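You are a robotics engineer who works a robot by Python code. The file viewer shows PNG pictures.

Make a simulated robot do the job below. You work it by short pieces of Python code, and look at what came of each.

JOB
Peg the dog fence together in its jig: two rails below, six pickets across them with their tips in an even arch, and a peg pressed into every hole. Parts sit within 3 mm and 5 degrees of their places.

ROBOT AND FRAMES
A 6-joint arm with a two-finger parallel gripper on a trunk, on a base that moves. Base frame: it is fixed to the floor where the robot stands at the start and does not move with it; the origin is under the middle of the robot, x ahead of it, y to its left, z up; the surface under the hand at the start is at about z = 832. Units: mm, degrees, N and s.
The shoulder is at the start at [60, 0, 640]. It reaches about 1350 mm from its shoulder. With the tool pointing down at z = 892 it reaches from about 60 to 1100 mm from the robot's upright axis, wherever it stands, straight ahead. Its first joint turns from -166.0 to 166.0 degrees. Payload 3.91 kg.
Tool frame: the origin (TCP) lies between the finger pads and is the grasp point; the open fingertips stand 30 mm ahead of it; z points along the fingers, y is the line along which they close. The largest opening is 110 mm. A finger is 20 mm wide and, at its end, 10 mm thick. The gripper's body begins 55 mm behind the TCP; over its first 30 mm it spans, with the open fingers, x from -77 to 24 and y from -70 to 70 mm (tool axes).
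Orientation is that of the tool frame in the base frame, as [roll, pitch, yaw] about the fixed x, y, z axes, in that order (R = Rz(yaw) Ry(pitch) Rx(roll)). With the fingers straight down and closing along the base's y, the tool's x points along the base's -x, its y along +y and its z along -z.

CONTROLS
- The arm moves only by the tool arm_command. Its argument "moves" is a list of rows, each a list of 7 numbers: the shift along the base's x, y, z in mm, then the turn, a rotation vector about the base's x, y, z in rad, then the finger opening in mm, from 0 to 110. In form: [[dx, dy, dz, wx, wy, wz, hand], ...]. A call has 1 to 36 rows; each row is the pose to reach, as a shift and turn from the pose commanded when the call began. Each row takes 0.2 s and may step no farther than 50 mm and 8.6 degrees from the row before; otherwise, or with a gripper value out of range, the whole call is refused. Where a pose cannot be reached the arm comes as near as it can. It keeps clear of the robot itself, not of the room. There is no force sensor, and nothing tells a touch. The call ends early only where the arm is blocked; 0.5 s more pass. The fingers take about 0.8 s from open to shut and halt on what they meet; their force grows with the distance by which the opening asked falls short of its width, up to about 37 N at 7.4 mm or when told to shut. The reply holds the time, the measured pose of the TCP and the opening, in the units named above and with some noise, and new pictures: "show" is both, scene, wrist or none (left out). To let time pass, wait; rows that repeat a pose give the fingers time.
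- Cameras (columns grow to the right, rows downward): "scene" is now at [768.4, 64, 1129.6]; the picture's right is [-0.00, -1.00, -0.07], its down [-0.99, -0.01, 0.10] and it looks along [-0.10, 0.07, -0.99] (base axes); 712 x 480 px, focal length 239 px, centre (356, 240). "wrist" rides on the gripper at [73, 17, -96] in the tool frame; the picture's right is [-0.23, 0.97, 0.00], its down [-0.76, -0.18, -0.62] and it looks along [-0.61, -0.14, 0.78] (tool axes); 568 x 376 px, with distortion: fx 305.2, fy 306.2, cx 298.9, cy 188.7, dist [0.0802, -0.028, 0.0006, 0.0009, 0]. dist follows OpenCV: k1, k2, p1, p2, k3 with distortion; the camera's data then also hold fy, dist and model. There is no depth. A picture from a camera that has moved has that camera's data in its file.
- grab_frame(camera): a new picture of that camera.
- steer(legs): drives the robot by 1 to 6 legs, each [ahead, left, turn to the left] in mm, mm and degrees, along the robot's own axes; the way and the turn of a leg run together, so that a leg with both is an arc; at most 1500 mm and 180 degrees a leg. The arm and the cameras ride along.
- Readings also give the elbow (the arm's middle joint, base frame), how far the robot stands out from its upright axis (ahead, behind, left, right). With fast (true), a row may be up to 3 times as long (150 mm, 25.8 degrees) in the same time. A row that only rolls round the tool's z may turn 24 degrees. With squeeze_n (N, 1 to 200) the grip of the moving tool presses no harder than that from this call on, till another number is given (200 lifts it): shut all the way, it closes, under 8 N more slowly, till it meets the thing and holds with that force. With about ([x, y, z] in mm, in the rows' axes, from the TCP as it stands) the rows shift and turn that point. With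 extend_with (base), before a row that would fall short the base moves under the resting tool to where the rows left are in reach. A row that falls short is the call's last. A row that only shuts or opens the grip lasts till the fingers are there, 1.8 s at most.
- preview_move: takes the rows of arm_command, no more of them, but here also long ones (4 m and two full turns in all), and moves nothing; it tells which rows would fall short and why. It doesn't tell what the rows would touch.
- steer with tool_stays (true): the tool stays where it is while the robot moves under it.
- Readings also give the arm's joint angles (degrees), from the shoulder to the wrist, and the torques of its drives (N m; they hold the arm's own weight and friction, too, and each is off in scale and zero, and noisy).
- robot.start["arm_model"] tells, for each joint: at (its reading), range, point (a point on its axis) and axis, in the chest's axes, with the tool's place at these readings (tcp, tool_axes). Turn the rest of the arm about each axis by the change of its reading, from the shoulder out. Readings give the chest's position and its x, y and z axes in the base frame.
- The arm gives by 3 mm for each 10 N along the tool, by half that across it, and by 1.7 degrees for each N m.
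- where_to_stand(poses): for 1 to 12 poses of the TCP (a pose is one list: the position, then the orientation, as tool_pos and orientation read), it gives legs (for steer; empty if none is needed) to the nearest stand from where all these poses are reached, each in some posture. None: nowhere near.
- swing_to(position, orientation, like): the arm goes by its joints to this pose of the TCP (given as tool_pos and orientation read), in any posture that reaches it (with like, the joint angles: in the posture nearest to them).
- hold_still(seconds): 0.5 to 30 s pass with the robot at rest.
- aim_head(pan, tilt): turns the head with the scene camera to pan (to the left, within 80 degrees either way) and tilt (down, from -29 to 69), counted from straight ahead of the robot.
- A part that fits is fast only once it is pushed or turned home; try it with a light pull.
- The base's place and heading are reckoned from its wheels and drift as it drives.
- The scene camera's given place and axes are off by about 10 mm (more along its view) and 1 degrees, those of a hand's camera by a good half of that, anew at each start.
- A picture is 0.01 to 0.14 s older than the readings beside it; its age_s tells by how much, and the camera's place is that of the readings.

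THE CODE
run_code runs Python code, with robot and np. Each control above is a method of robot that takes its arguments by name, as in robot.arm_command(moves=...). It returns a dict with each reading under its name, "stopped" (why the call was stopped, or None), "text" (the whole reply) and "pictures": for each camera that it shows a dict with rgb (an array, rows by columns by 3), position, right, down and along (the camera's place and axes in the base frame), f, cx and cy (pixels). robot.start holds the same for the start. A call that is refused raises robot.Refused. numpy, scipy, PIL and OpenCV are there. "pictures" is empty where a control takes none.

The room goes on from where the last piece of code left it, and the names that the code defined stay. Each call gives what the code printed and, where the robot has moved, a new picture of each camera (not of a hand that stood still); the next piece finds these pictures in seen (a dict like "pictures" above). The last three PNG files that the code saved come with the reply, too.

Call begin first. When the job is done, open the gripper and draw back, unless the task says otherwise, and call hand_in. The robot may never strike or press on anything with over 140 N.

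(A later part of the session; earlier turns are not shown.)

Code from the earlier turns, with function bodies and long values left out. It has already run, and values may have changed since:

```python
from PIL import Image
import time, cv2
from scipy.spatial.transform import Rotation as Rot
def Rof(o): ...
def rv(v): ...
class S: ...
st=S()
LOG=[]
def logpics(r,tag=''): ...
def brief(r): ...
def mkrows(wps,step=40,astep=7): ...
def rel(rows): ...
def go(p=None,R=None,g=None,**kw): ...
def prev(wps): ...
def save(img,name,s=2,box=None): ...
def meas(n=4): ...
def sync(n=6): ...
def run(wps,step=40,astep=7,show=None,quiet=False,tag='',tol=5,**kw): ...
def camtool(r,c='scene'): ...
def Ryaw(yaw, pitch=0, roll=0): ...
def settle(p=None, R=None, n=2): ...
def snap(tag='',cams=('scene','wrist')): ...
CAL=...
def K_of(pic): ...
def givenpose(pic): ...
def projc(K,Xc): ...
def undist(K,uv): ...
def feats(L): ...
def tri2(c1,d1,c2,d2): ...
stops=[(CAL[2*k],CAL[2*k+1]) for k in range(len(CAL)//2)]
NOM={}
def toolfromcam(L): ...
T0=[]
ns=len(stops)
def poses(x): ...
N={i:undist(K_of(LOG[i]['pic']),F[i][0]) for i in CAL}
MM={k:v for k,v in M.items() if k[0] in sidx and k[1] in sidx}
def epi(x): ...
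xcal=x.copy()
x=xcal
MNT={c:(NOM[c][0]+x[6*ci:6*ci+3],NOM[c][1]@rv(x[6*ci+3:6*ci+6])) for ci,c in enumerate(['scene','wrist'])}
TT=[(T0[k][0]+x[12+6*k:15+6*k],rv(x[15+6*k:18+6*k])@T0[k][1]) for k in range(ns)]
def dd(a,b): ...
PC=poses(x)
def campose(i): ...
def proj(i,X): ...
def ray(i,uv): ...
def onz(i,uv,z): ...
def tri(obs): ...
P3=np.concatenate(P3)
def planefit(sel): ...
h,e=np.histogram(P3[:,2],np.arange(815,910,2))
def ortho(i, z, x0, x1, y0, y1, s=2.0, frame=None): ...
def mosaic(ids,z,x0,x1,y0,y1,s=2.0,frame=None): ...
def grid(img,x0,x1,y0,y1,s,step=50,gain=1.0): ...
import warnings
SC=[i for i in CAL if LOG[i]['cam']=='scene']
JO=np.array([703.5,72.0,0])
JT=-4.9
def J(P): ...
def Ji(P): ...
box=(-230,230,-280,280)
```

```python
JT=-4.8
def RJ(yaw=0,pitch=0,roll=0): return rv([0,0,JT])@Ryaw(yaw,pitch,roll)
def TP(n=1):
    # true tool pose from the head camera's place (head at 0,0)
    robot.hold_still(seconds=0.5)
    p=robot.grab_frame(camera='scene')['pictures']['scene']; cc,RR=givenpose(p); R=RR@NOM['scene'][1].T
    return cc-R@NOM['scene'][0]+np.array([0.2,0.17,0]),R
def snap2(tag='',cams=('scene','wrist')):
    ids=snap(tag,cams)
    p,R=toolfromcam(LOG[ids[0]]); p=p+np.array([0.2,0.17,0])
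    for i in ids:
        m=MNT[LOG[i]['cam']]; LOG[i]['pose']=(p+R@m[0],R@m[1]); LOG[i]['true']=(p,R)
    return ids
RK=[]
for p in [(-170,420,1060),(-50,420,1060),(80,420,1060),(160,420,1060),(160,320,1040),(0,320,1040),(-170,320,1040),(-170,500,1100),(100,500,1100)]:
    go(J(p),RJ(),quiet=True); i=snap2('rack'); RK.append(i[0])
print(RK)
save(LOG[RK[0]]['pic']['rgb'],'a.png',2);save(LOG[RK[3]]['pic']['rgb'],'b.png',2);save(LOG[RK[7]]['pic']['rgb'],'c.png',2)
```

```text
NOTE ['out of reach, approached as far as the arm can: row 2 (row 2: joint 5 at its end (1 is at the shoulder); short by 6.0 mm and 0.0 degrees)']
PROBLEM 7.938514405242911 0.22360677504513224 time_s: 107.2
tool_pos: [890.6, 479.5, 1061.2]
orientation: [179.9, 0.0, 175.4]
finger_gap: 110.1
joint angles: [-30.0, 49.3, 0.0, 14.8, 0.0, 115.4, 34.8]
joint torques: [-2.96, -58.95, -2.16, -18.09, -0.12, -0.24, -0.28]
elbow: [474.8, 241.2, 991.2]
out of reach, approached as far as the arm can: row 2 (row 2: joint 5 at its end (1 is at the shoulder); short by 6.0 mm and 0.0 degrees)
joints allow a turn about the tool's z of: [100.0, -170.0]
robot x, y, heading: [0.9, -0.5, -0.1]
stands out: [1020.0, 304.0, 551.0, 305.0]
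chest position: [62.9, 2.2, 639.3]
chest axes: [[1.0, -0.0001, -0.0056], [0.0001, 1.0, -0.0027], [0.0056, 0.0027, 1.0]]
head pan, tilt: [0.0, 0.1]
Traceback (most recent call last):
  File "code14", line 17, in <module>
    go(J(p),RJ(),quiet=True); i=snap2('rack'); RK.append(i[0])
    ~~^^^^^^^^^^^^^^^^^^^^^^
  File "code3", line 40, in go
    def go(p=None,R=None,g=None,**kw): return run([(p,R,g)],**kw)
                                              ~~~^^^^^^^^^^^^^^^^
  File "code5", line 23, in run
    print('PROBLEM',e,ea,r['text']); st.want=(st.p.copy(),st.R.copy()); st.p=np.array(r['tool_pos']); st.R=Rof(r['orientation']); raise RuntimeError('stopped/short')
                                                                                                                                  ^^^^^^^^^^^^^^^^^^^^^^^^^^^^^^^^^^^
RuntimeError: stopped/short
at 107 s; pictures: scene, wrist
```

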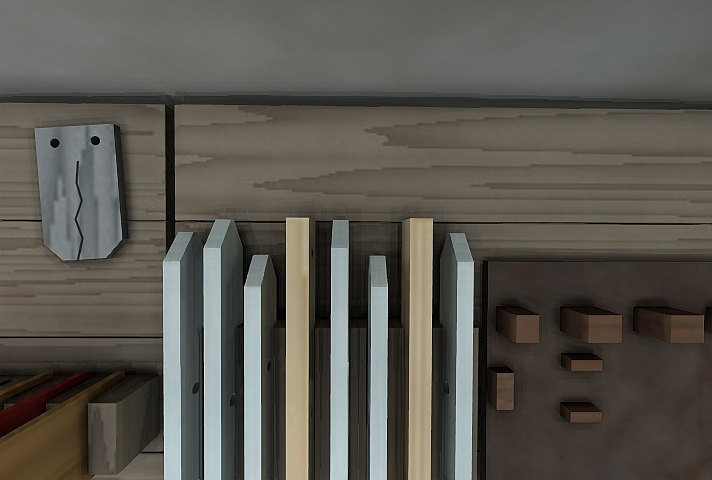

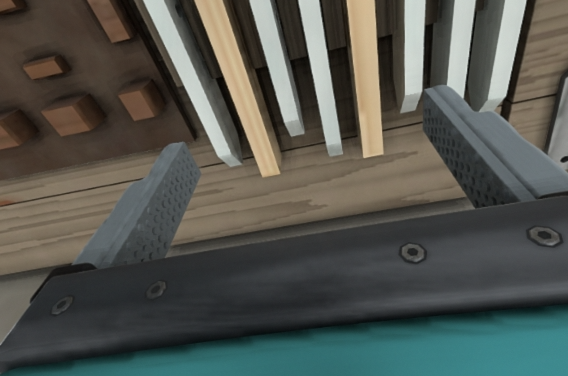

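```python
sync(2); i=snap2('rack'); RK.append(i[0])
for p in [(140,320,1020),(0,320,1020),(-170,320,1020),(-170,500,1100),(40,500,1090)]:
    go(J(p),RJ(),quiet=True); i=snap2('rack'); RK.append(i[0])
print(RK)
go(J((-50,300,1080)),RJ())
save(LOG[RK[0]]['pic']['rgb'],'a.png',2);save(LOG[RK[7]]['pic']['rgb'],'b.png',2)
box=(-220,360,260,720)
Image.fromarray(grid(mosaic(RK,867,*box,2.2,J),*box,2.2,step=20,gain=1.0)).save('c.png')
```

```text
PROBLEM 7.523598059358935 0.4472134138610036 time_s: 124.6
tool_pos: [785.4, 562.5, 1083.9]
orientation: [180.0, 0.4, 175.4]
finger_gap: 110.1
joint angles: [-37.9, 39.1, 0.0, 31.6, -0.3, 108.8, 42.5]
joint torques: [-3.14, -53.63, -2.29, -18.86, -0.2, -0.22, -0.24]
elbow: [382.0, 249.1, 1070.4]
joints allow a turn about the tool's z of: [100.0, -190.0]
robot x, y, heading: [0.9, -0.5, -0.1]
stands out: [914.0, 305.0, 634.0, 305.0]
chest position: [63.0, 1.6, 640.2]
chest axes: [[1.0, -0.0001, -0.0048], [0.0, 1.0, -0.003], [0.0048, 0.003, 1.0]]
head pan, tilt: [0.0, 0.1]
Traceback (most recent call last):
  File "code15", line 4, in <module>
    go(J(p),RJ(),quiet=True); i=snap2('rack'); RK.append(i[0])
    ~~^^^^^^^^^^^^^^^^^^^^^^
  File "code3", line 40, in go
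    def go(p=None,R=None,g=None,**kw): return run([(p,R,g)],**kw)
                                              ~~~^^^^^^^^^^^^^^^^
  File "code5", line 23, in run
    print('PROBLEM',e,ea,r['text']); st.want=(st.p.copy(),st.R.copy()); st.p=np.array(r['tool_pos']); st.R=Rof(r['orientation']); raise RuntimeError('stopped/short')
                                                                                                                                  ^^^^^^^^^^^^^^^^^^^^^^^^^^^^^^^^^^^
RuntimeError: stopped/short
at 125 s; pictures: scene, wrist
```

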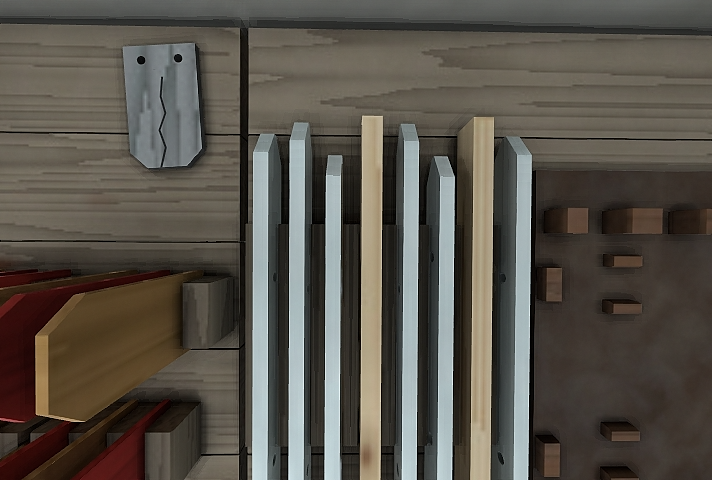

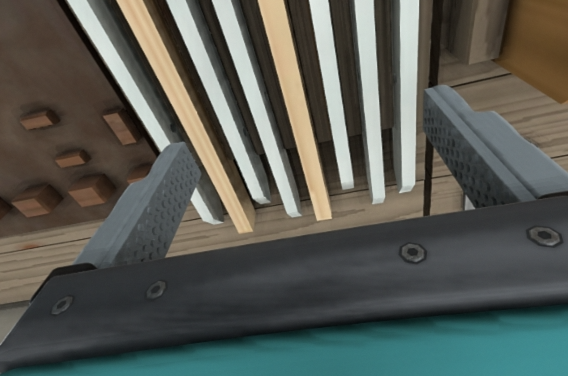

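```python
def sync(n=1): st.p,st.R=TP()
def run(wps,step=40,astep=7,show=None,quiet=False,tag='',tol=12,**kw):
    rows=mkrows(wps,step,astep)
    while rows:
        ch,rows=rows[:36],rows[36:]
        a=dict(moves=rel(ch),**kw)
        if show and not rows: a['show']=show
        r=robot.arm_command(**a); st.last=r
        st.p,st.R,st.g=ch[-1][0].copy(),ch[-1][1].copy(),ch[-1][2]
        e=np.linalg.norm(np.array(r['tool_pos'])-st.p); ea=np.degrees(Rot.from_matrix(Rof(r['orientation'])@st.R.T).magnitude())
        extra=[l for l in r['text'].split('\n') if not any(l.startswith(k) for k in ['time_s','tool_pos','orientation','finger_gap','joint','elbow','robot x','stands out','chest','head pan'])]
        if extra: print('NOTE',extra)
        if r['stopped'] or e>tol or ea>4 or any('reach' in l or 'short' in l for l in extra):
            print('PROBLEM',e,ea,r['text']); st.want=(st.p.copy(),st.R.copy()); sync(); raise RuntimeError('stopped/short')
    if show: logpics(r,tag)
    if not quiet: brief(r)
    return r
def settle(p=None,R=None,n=3,tp=0.3,ta=0.1,quiet=True):
    p=st.p.copy() if p is None else np.array(p,float); R=st.R.copy() if R is None else R
    for i in range(n+1):
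        sync(); e=st.p-p; ea=np.degrees(Rot.from_matrix(st.R@R.T).as_rotvec())
        if (np.linalg.norm(e)<tp and np.linalg.norm(ea)<ta) or i==n: break
        go(p,R,quiet=True)
    if not quiet: print('settled',i,e,ea)
    return e,ea
sync(); i=snap2('rack'); RK.append(i[0])
go(J((-50,300,1080)),RJ()); settle(J((-50,300,1080)),RJ(),quiet=False)
save(LOG[RK[0]]['pic']['rgb'],'a.png',2);save(LOG[RK[7]]['pic']['rgb'],'b.png',2)
box=(-220,360,260,720)
Image.fromarray(grid(mosaic(RK,867,*box,2.2,J),*box,2.2,step=20,gain=1.0)).save('c.png')
```

```text
t 128.6 pos [680.1, 374.3, 1081.6] ori [180.0, -0.3, 174.8] gap 110.1 stopped None | err [ 1.3 -0.8  1.6] q [-31.2, 12.9, 0.0, 73.2, 0.2, 93.9, 36.4]
settled 3 [0.   0.63 0.2 ] [-0.05 -0.12  0.11]
at 133 s; pictures: scene, wrist, a.png, b.png, c.png
```

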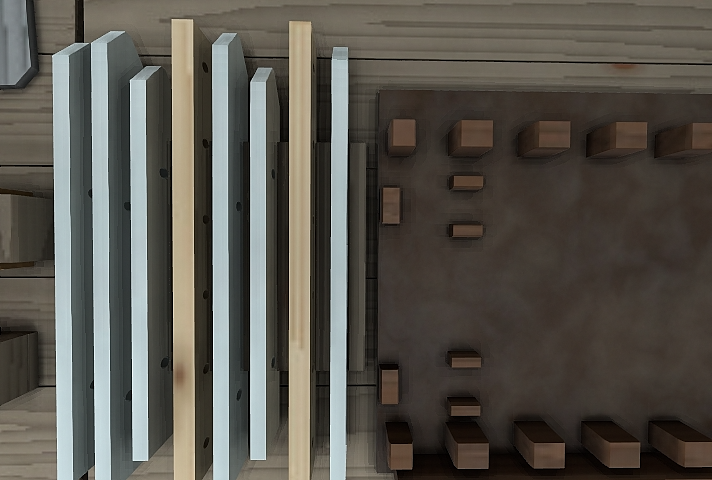

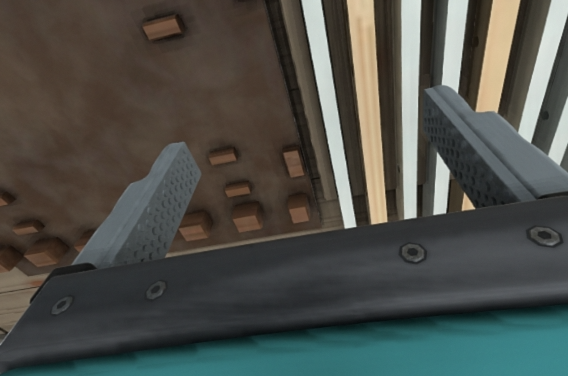

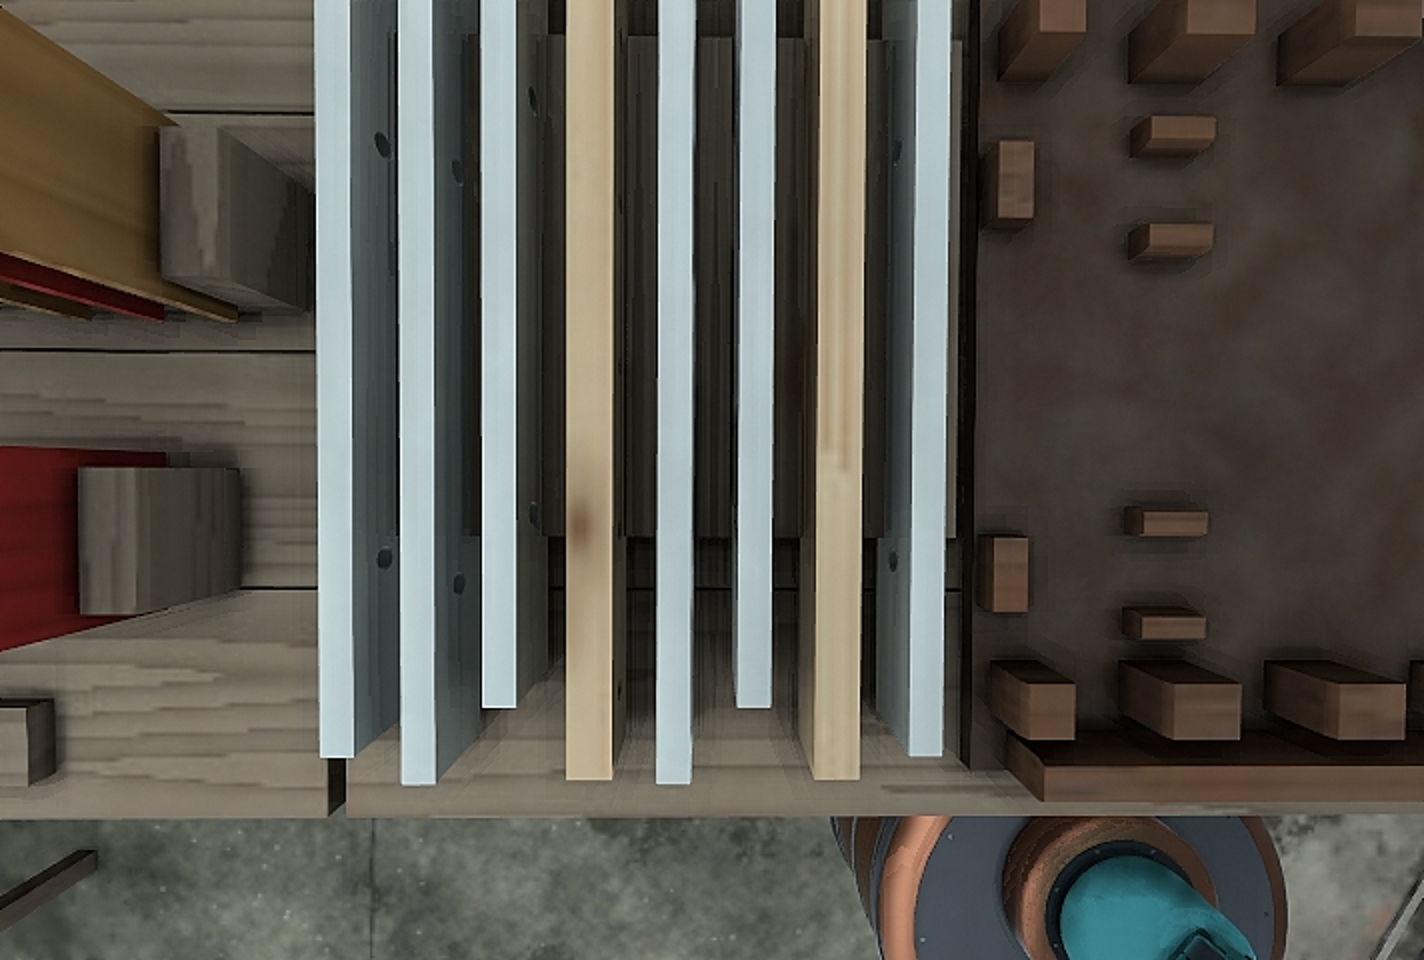

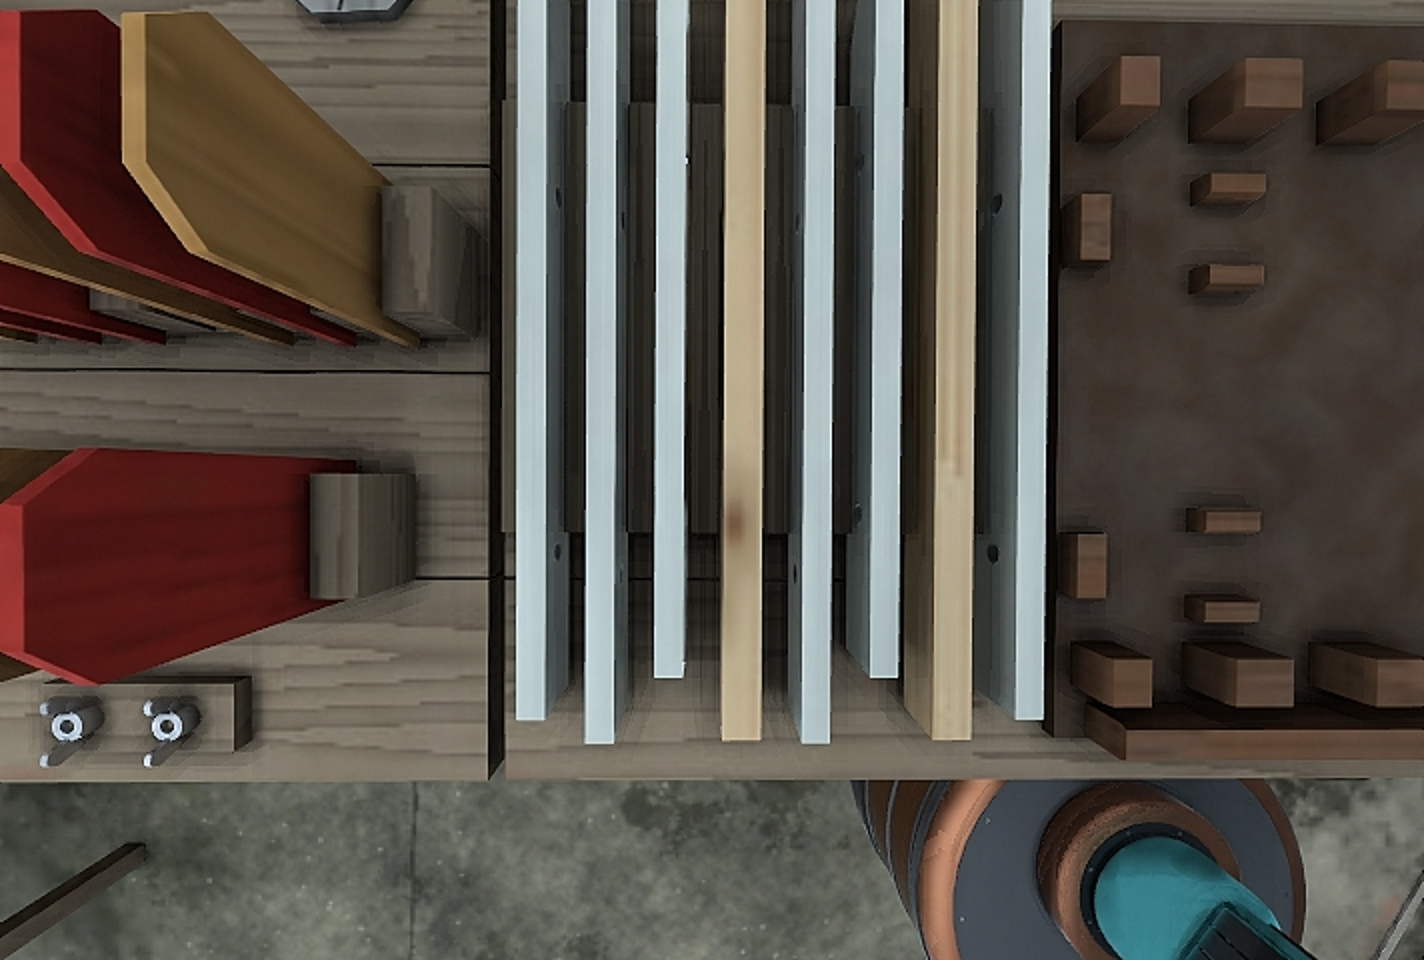

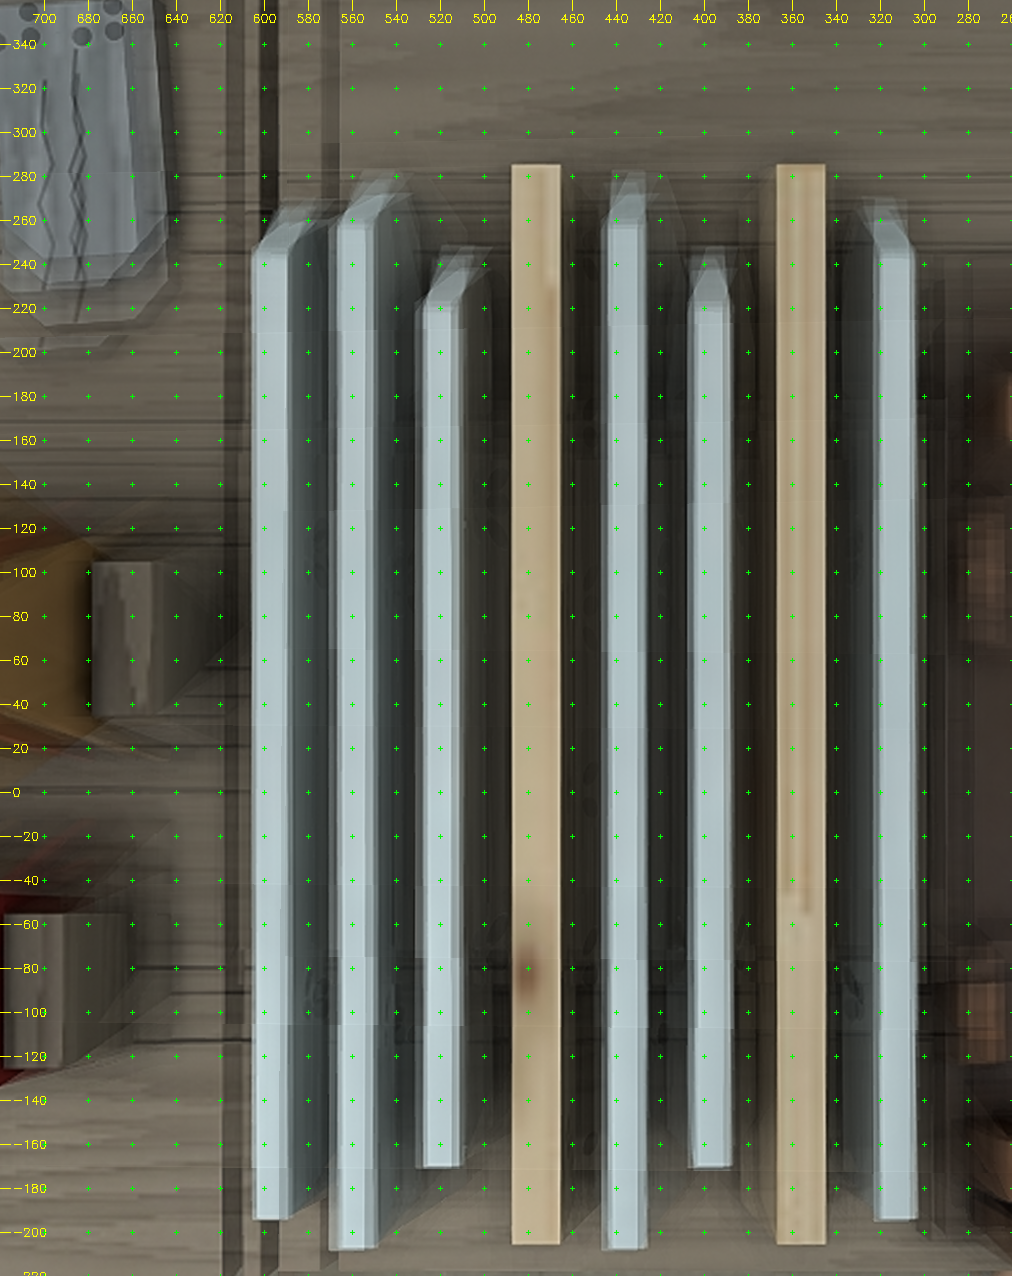

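```python
def sharp(ids,box,zs,s=1.5):
    out=[]
    for z in zs:
        m=mosaic(ids,z,*box,s,J).mean(2); gy,gx=np.gradient(m); out.append((gx**2+gy**2).mean())
    return zs[int(np.argmax(out))],np.round(out,1)
print(sharp(RK,(-100,100,380,450),np.arange(868,878,0.5)))
print(sharp(RK,(-100,100,462,492),np.arange(863,872,0.5)))
zt=872
def edges(prof,coord,thr=4):
    g=np.gradient(prof); a=abs(g); o=[]
    for k in range(2,len(g)-2):
        if a[k]>thr and a[k]>=a[k-1] and a[k]>a[k+1]:
            d=0.5*(a[k-1]-a[k+1])/(a[k-1]-2*a[k]+a[k+1]); o.append((round(float(coord[k]+d*(coord[1]-coord[0])),1),int(g[k])))
    return o
def vprof(ids,z,u0,u1,v0,v1,s=3,thr=4,ch=None):
    m=mosaic(ids,z,u0,u1,v0,v1,s,J); m=m.mean(2) if ch is None else m@np.array(ch); return edges(m.mean(0),v1-(np.arange(m.shape[1])+.5)/s,thr)
def uprof(ids,z,u0,u1,v0,v1,s=3,thr=4,ch=None):
    m=mosaic(ids,z,u0,u1,v0,v1,s,J); m=m.mean(2) if ch is None else m@np.array(ch); return edges(m.mean(1),u1-(np.arange(m.shape[0])+.5)/s,thr)
for u in (-150,40,190):
    print(u,vprof(RK,zt,u-10,u+10,290,620,thr=8))
for u in (-150,40,190):
    print(u,vprof(RK,867,u-10,u+10,340,372,thr=8),vprof(RK,867,u-10,u+10,460,492,thr=8))
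box=(-220,360,260,720)
Image.fromarray(grid(mosaic(RK,zt,*box,2.2,J),*box,2.2,step=20,gain=1.0)).save('c.png')
save(LOG[RK[8]]['pic']['rgb'],'a.png',2)
```

```text
(np.float64(872.5), array([185.1, 188.3, 190.8, 194.1, 203.2, 225.1, 269.3, 334.1, 401. , 438. , 425. , 371.2, 304.3, 247.4, 211.7, 191.6, 180.1, 170.2, 162.2, 155.7], dtype=float32))
(np.float64(867.5), array([161.6, 155.7, 153.1, 158.9, 170.7, 196.4, 241.5, 312.2, 384.5, 431. , 421.2, 359.1, 283.1, 223.1, 189.3, 188.8, 158.7, 137.1], dtype=float32))
-150 [(616.8, -14), (602.8, -13), (601.5, 48), (600.1, -8), (585.7, -36), (564.8, -15), (563.6, 65), (548.9, 16), (547.7, -48), (526.7, -11), (525.3, 62), (524.1, -15), (510.5, 12), (509.3, -49), (485.7, 23), (483.0, 14), (464.1, -30), (462.8, 12), (461.6, -22), (444.2, -17), (443.2, 70), (428.3, 8), (427.0, -30), (404.8, 36), (390.4, 9), (388.6, -33), (368.3, 14), (365.6, 13), (346.4, -29), (343.9, -11), (323.8, -13), (322.6, 50), (321.2, -10), (308.0, 8), (306.4, -52)]
40 [(602.9, -9), (601.6, 53), (586.9, 14), (585.6, -47), (564.9, -15), (563.6, 61), (562.1, -10), (548.8, 11), (547.5, -49), (526.9, -8), (525.4, 56), (524.0, -10), (510.6, 12), (509.4, -50), (487.6, 12), (485.8, 26), (483.2, 12), (464.5, -22), (461.5, -17), (444.5, -14), (443.2, 61), (441.8, -9), (428.4, 9), (427.1, -42), (406.3, -8), (405.0, 53), (403.5, -9), (389.9, 11), (388.8, -58), (387.4, 10), (367.9, 25), (365.8, 11), (346.4, -32), (345.2, 9), (344.1, -14), (322.8, 40), (307.9, 13), (306.7, -56), (305.5, 8), (293.1, 8)]
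190 [(615.9, -9), (601.5, 40), (600.1, -9), (586.9, 12), (585.7, -44), (564.9, -10), (563.8, 48), (548.5, 10), (547.5, -52), (527.0, -9), (525.5, 54), (510.9, 12), (509.7, -41), (487.4, 11), (485.9, 22), (483.1, 22), (464.9, -18), (461.7, -14), (444.6, -9), (443.2, 51), (441.8, -10), (427.1, -44), (407.7, 8), (406.3, -12), (405.0, 42), (390.3, 10), (388.9, -46), (368.2, 24), (366.0, 18), (346.8, -21), (344.2, -11), (322.8, 39), (307.9, 12), (306.7, -62)]
-150 [(366.8, 30), (345.9, 15), (344.6, -54), (343.4, 9)] [(487.3, 40), (466.4, 13), (465.2, -50)]
40 [(366.8, 46), (365.5, -9), (345.9, 8), (344.6, -47)] [(488.8, -9), (487.4, 50), (486.1, -8), (466.5, 14), (465.2, -44)]
190 [(368.2, -8), (367.1, 42), (346.1, 10), (344.7, -44)] [(487.5, 56), (466.8, 9), (465.3, -28)]
at 133 s; pictures: c.png, a.png
```

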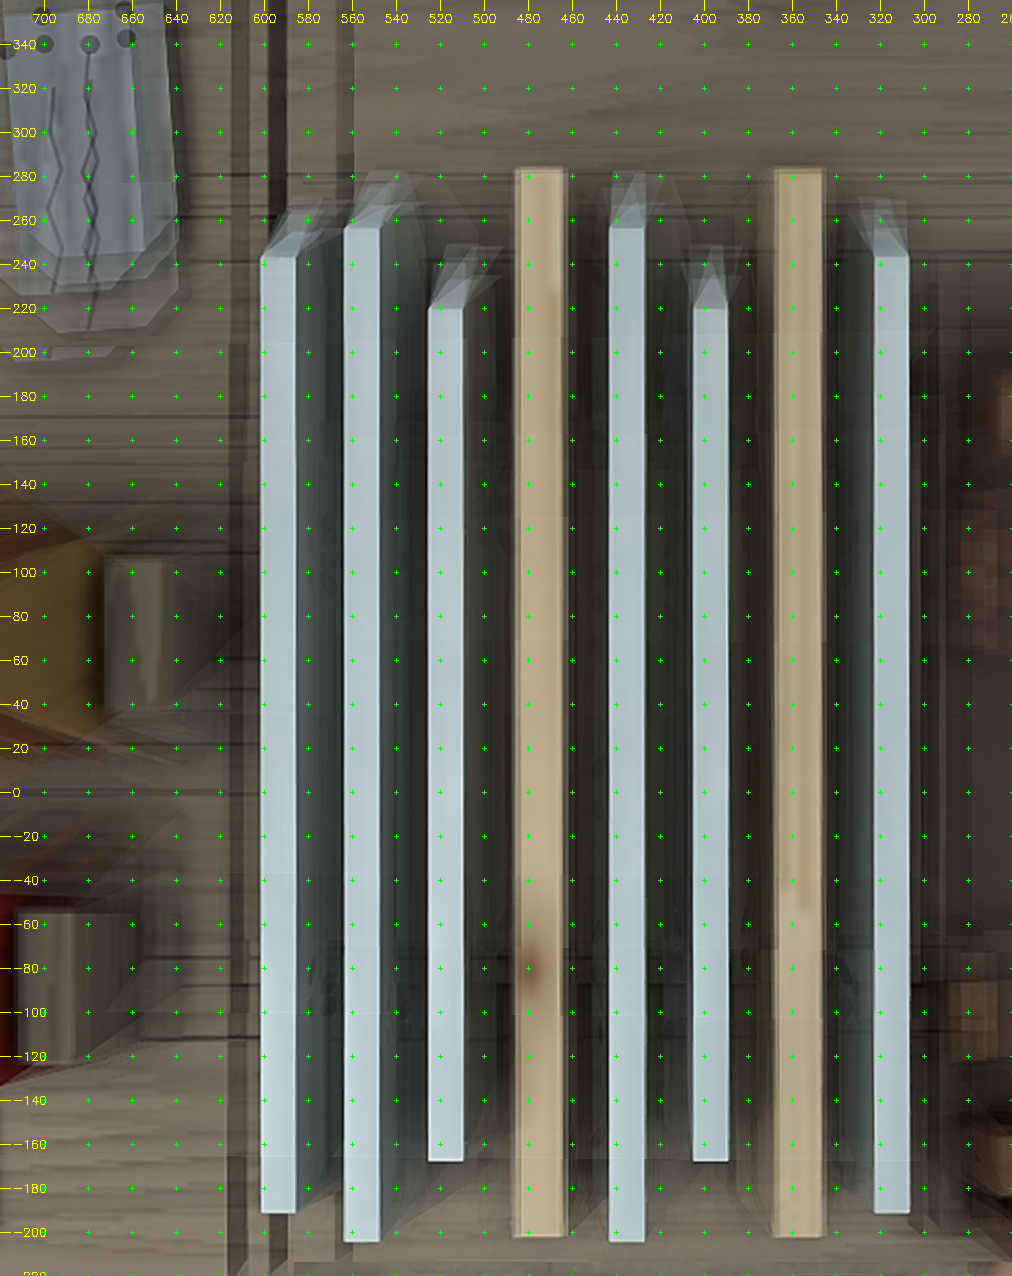

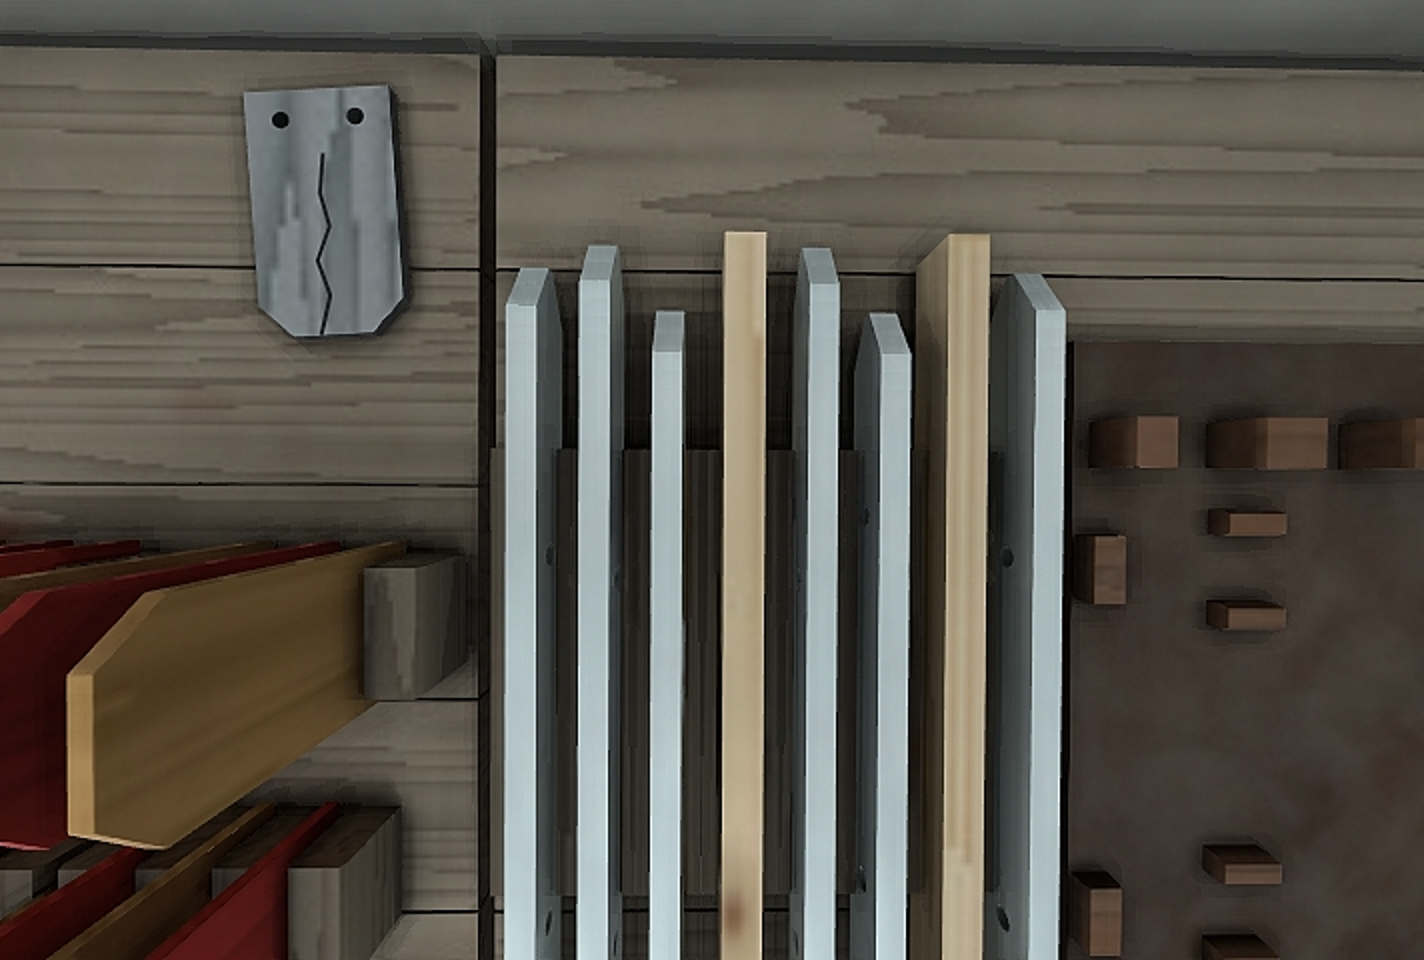

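```python
h=lambda a,b:((a+.5)/2-.5,(b+.5)/2-.5)
for nm,a,b in [('gold top',h(146,162),h(94,838)),('gold shoulder',h(205,255),h(165,848)),('block top',h(383,318),h(365,698)),('block top r',h(425,318),h(416,698)),('red block',h(310,473),h(289,868))]:
    X,e=tri([(RK[7],a),(RK[8],b)]); print(nm,Ji(X),e)
print('wall',Ji(onz(RK[3],[(356,106),(650,114)],819)), 'bench edge',Ji(onz(RK[0],[(300,408)],819)))
go(J((-90,230,1010)),RJ(0,0,25),quiet=True); a=snap2('side')
go(J((-90,480,1050)),RJ(0,0,-15),quiet=True); b=snap2('side')
save(np.clip(LOG[a[0]]['pic']['rgb']*1.4,0,255).astype(np.uint8),'a.png',2);save(np.clip(LOG[b[0]]['pic']['rgb']*1.4,0,255).astype(np.uint8),'b.png',2)
```

```text
gold top [ 44.97 678.66 978.61] [[0.1, 0.0], [-0.1, 0.0]]
gold shoulder [ 24.92 682.21 956.89] [[0.2, 0.1], [-0.3, 0.1]]
block top [ 32.99 680.34 862.66] [[-0.0, -0.0], [0.0, -0.0]]
block top r [ 32.8  654.6  863.07] [[1.6, 0.3], [-1.7, 0.3]]
red block [-55.18 716.75 868.02] [[0.1, 0.0], [-0.2, 0.1]]
wall [[417.62 419.35 819.  ]
 [412.31  73.78 819.  ]] bench edge [[-258.49  480.91  819.  ]]
at 140 s; pictures: scene, wrist, a.png, b.png
```

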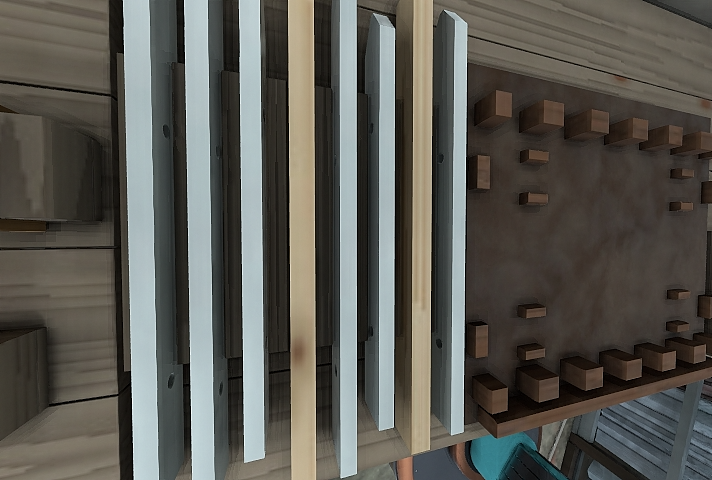

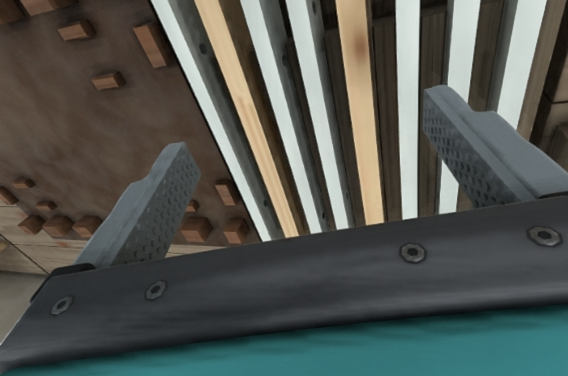

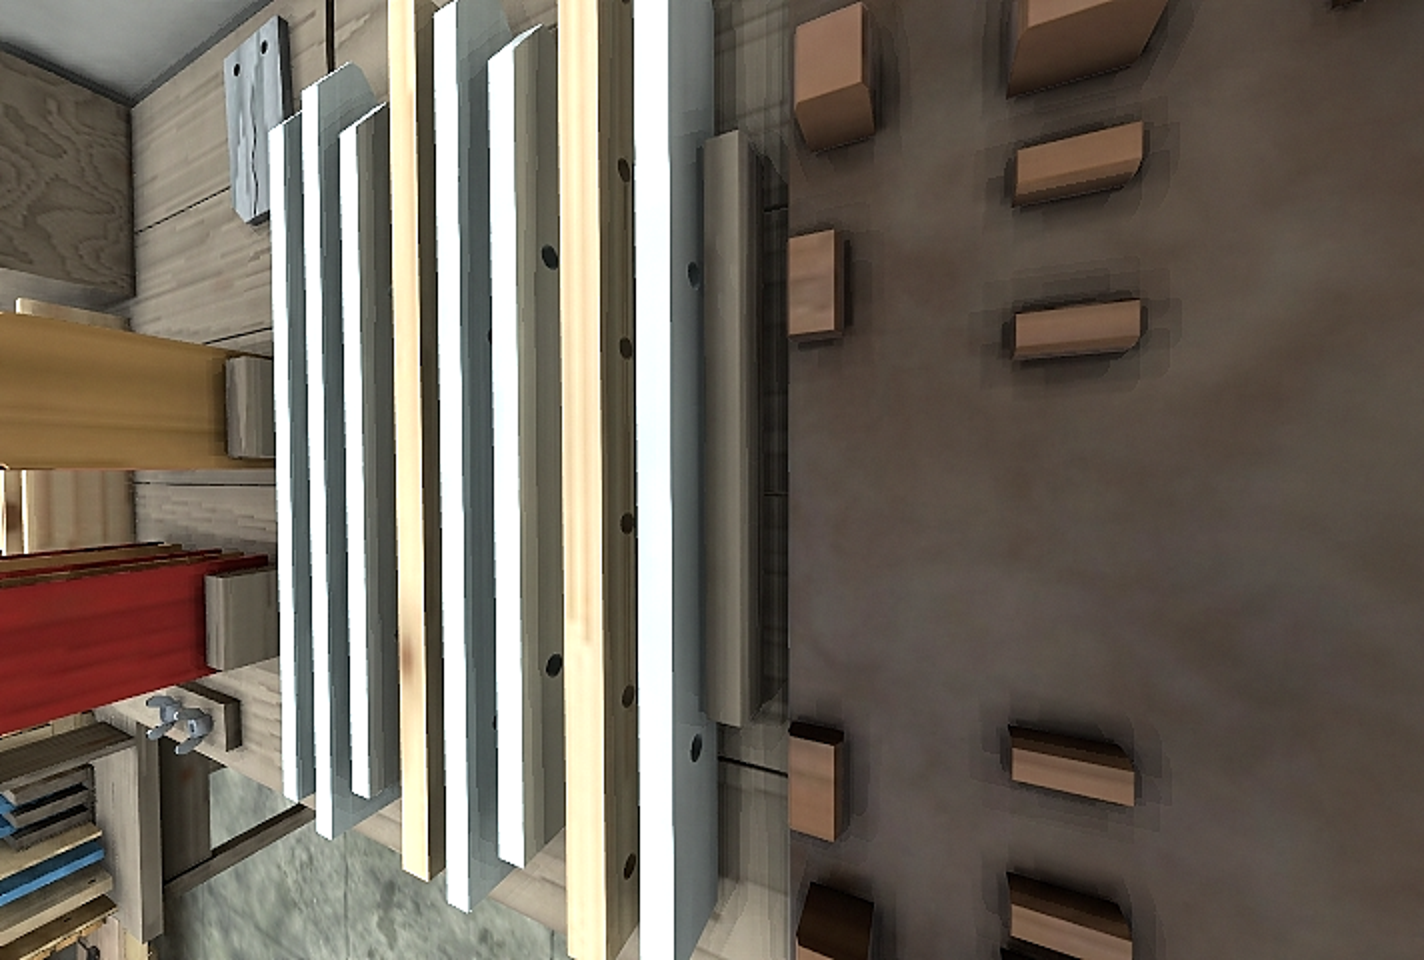

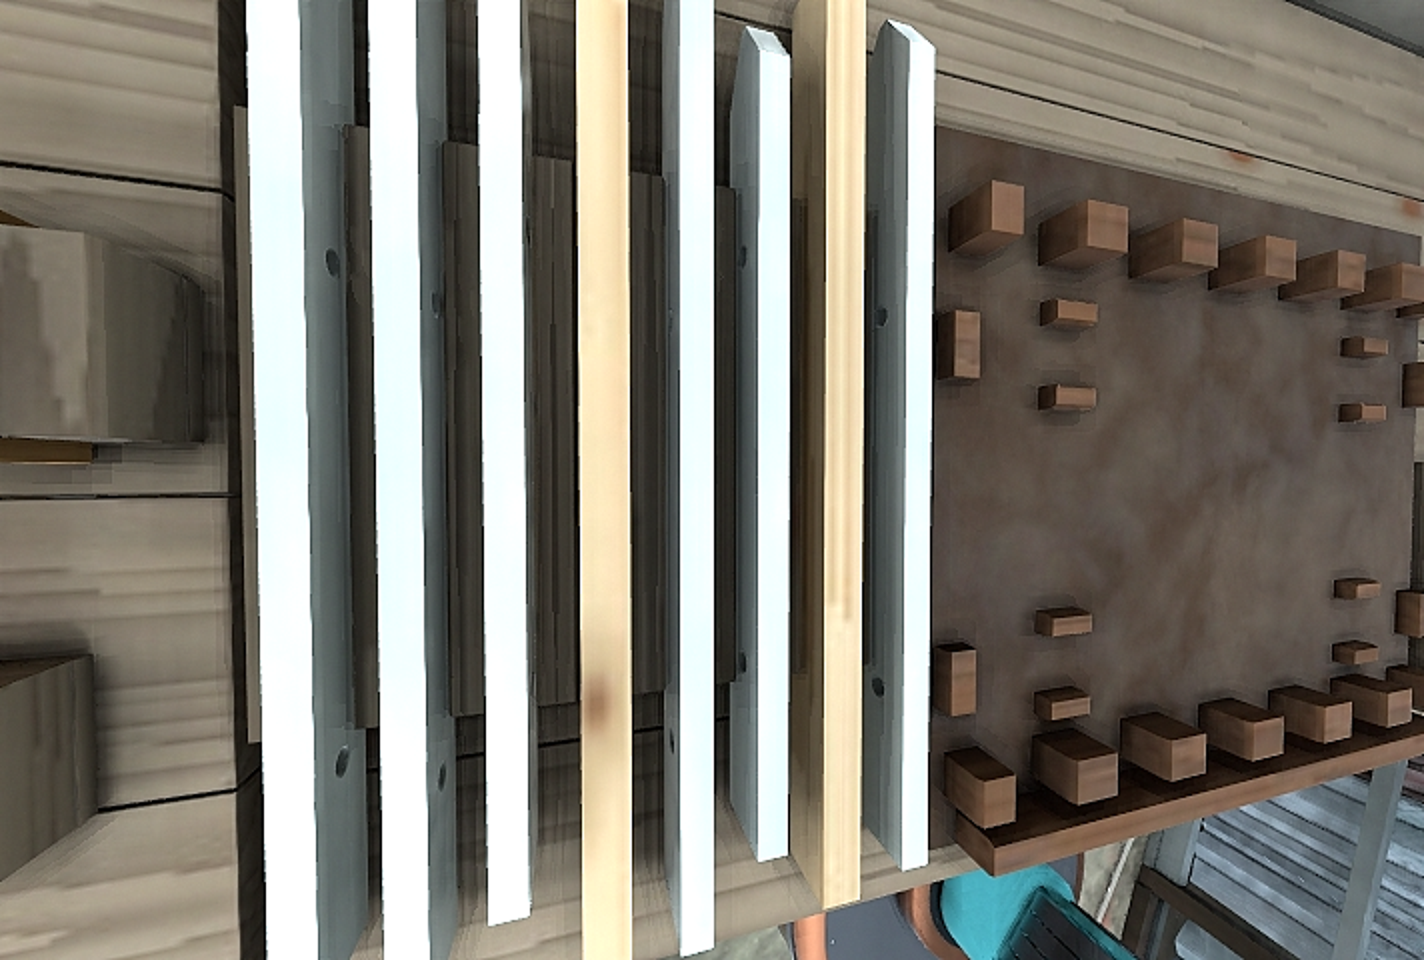

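```python
go(J((40,355.8,1000)),RJ(),quiet=True)
KW=K_of(LOG[1]['pic'])
def wproj(P): return projc(KW,(np.array(P,float)-MNT['wrist'][0])@MNT['wrist'][1])
def drawbox(img,pts,s,col=(0,255,0)):
    for a,b in pts:
        cv2.line(img,tuple(np.round(((np.array(a)+.5)*s-.5)*16).astype(int)),tuple(np.round(((np.array(b)+.5)*s-.5)*16).astype(int)),col,1,cv2.LINE_AA,4)
def big(i,s,gain=1.0): return cv2.resize(np.clip(LOG[i]['pic']['rgb']*gain,0,255).astype(np.uint8),None,fx=s,fy=s,interpolation=cv2.INTER_CUBIC)
FI=[]
for g,nm in [(110,'a'),(32,'b'),(0,'c')]:
    go(g=g,quiet=True); i=snap2('fing')[1]; FI.append(i); gg=LOG[i]['gap']; print(gg)
    im=big(i,2.5,1.3)
    for sg in(1,-1):
        y=sg*gg/2; y2=sg*(gg/2+10)
        L=[((10,y,30),(-10,y,30)),((10,y,30),(10,y,-30)),((-10,y,30),(-10,y,-30)),((10,y,30),(10,y2,30)),((10,y2,30),(10,y2,0))]
        drawbox(im,[(wproj(a),wproj(b)) for a,b in L],2.5)
    Image.fromarray(im).save(nm+'.png')
go(g=32,quiet=True)
print(sharp([26,50,52,RK[4],RK[5],RK[6],24,36],(-110,190,282,303),np.arange(836,856,1.0)))
```

```text
110.1
32.5
0.0
(np.float64(847.0), array([20.8, 21.8, 23.3, 24.2, 25.9, 28. , 28.9, 27.3, 26.8, 27.4, 29.1, 31.1, 25.5, 21.4, 19.6, 17.7, 15.4, 14. , 12.8, 11.6], dtype=float32))
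at 149 s; pictures: scene, wrist, a.png, b.png, c.png
```

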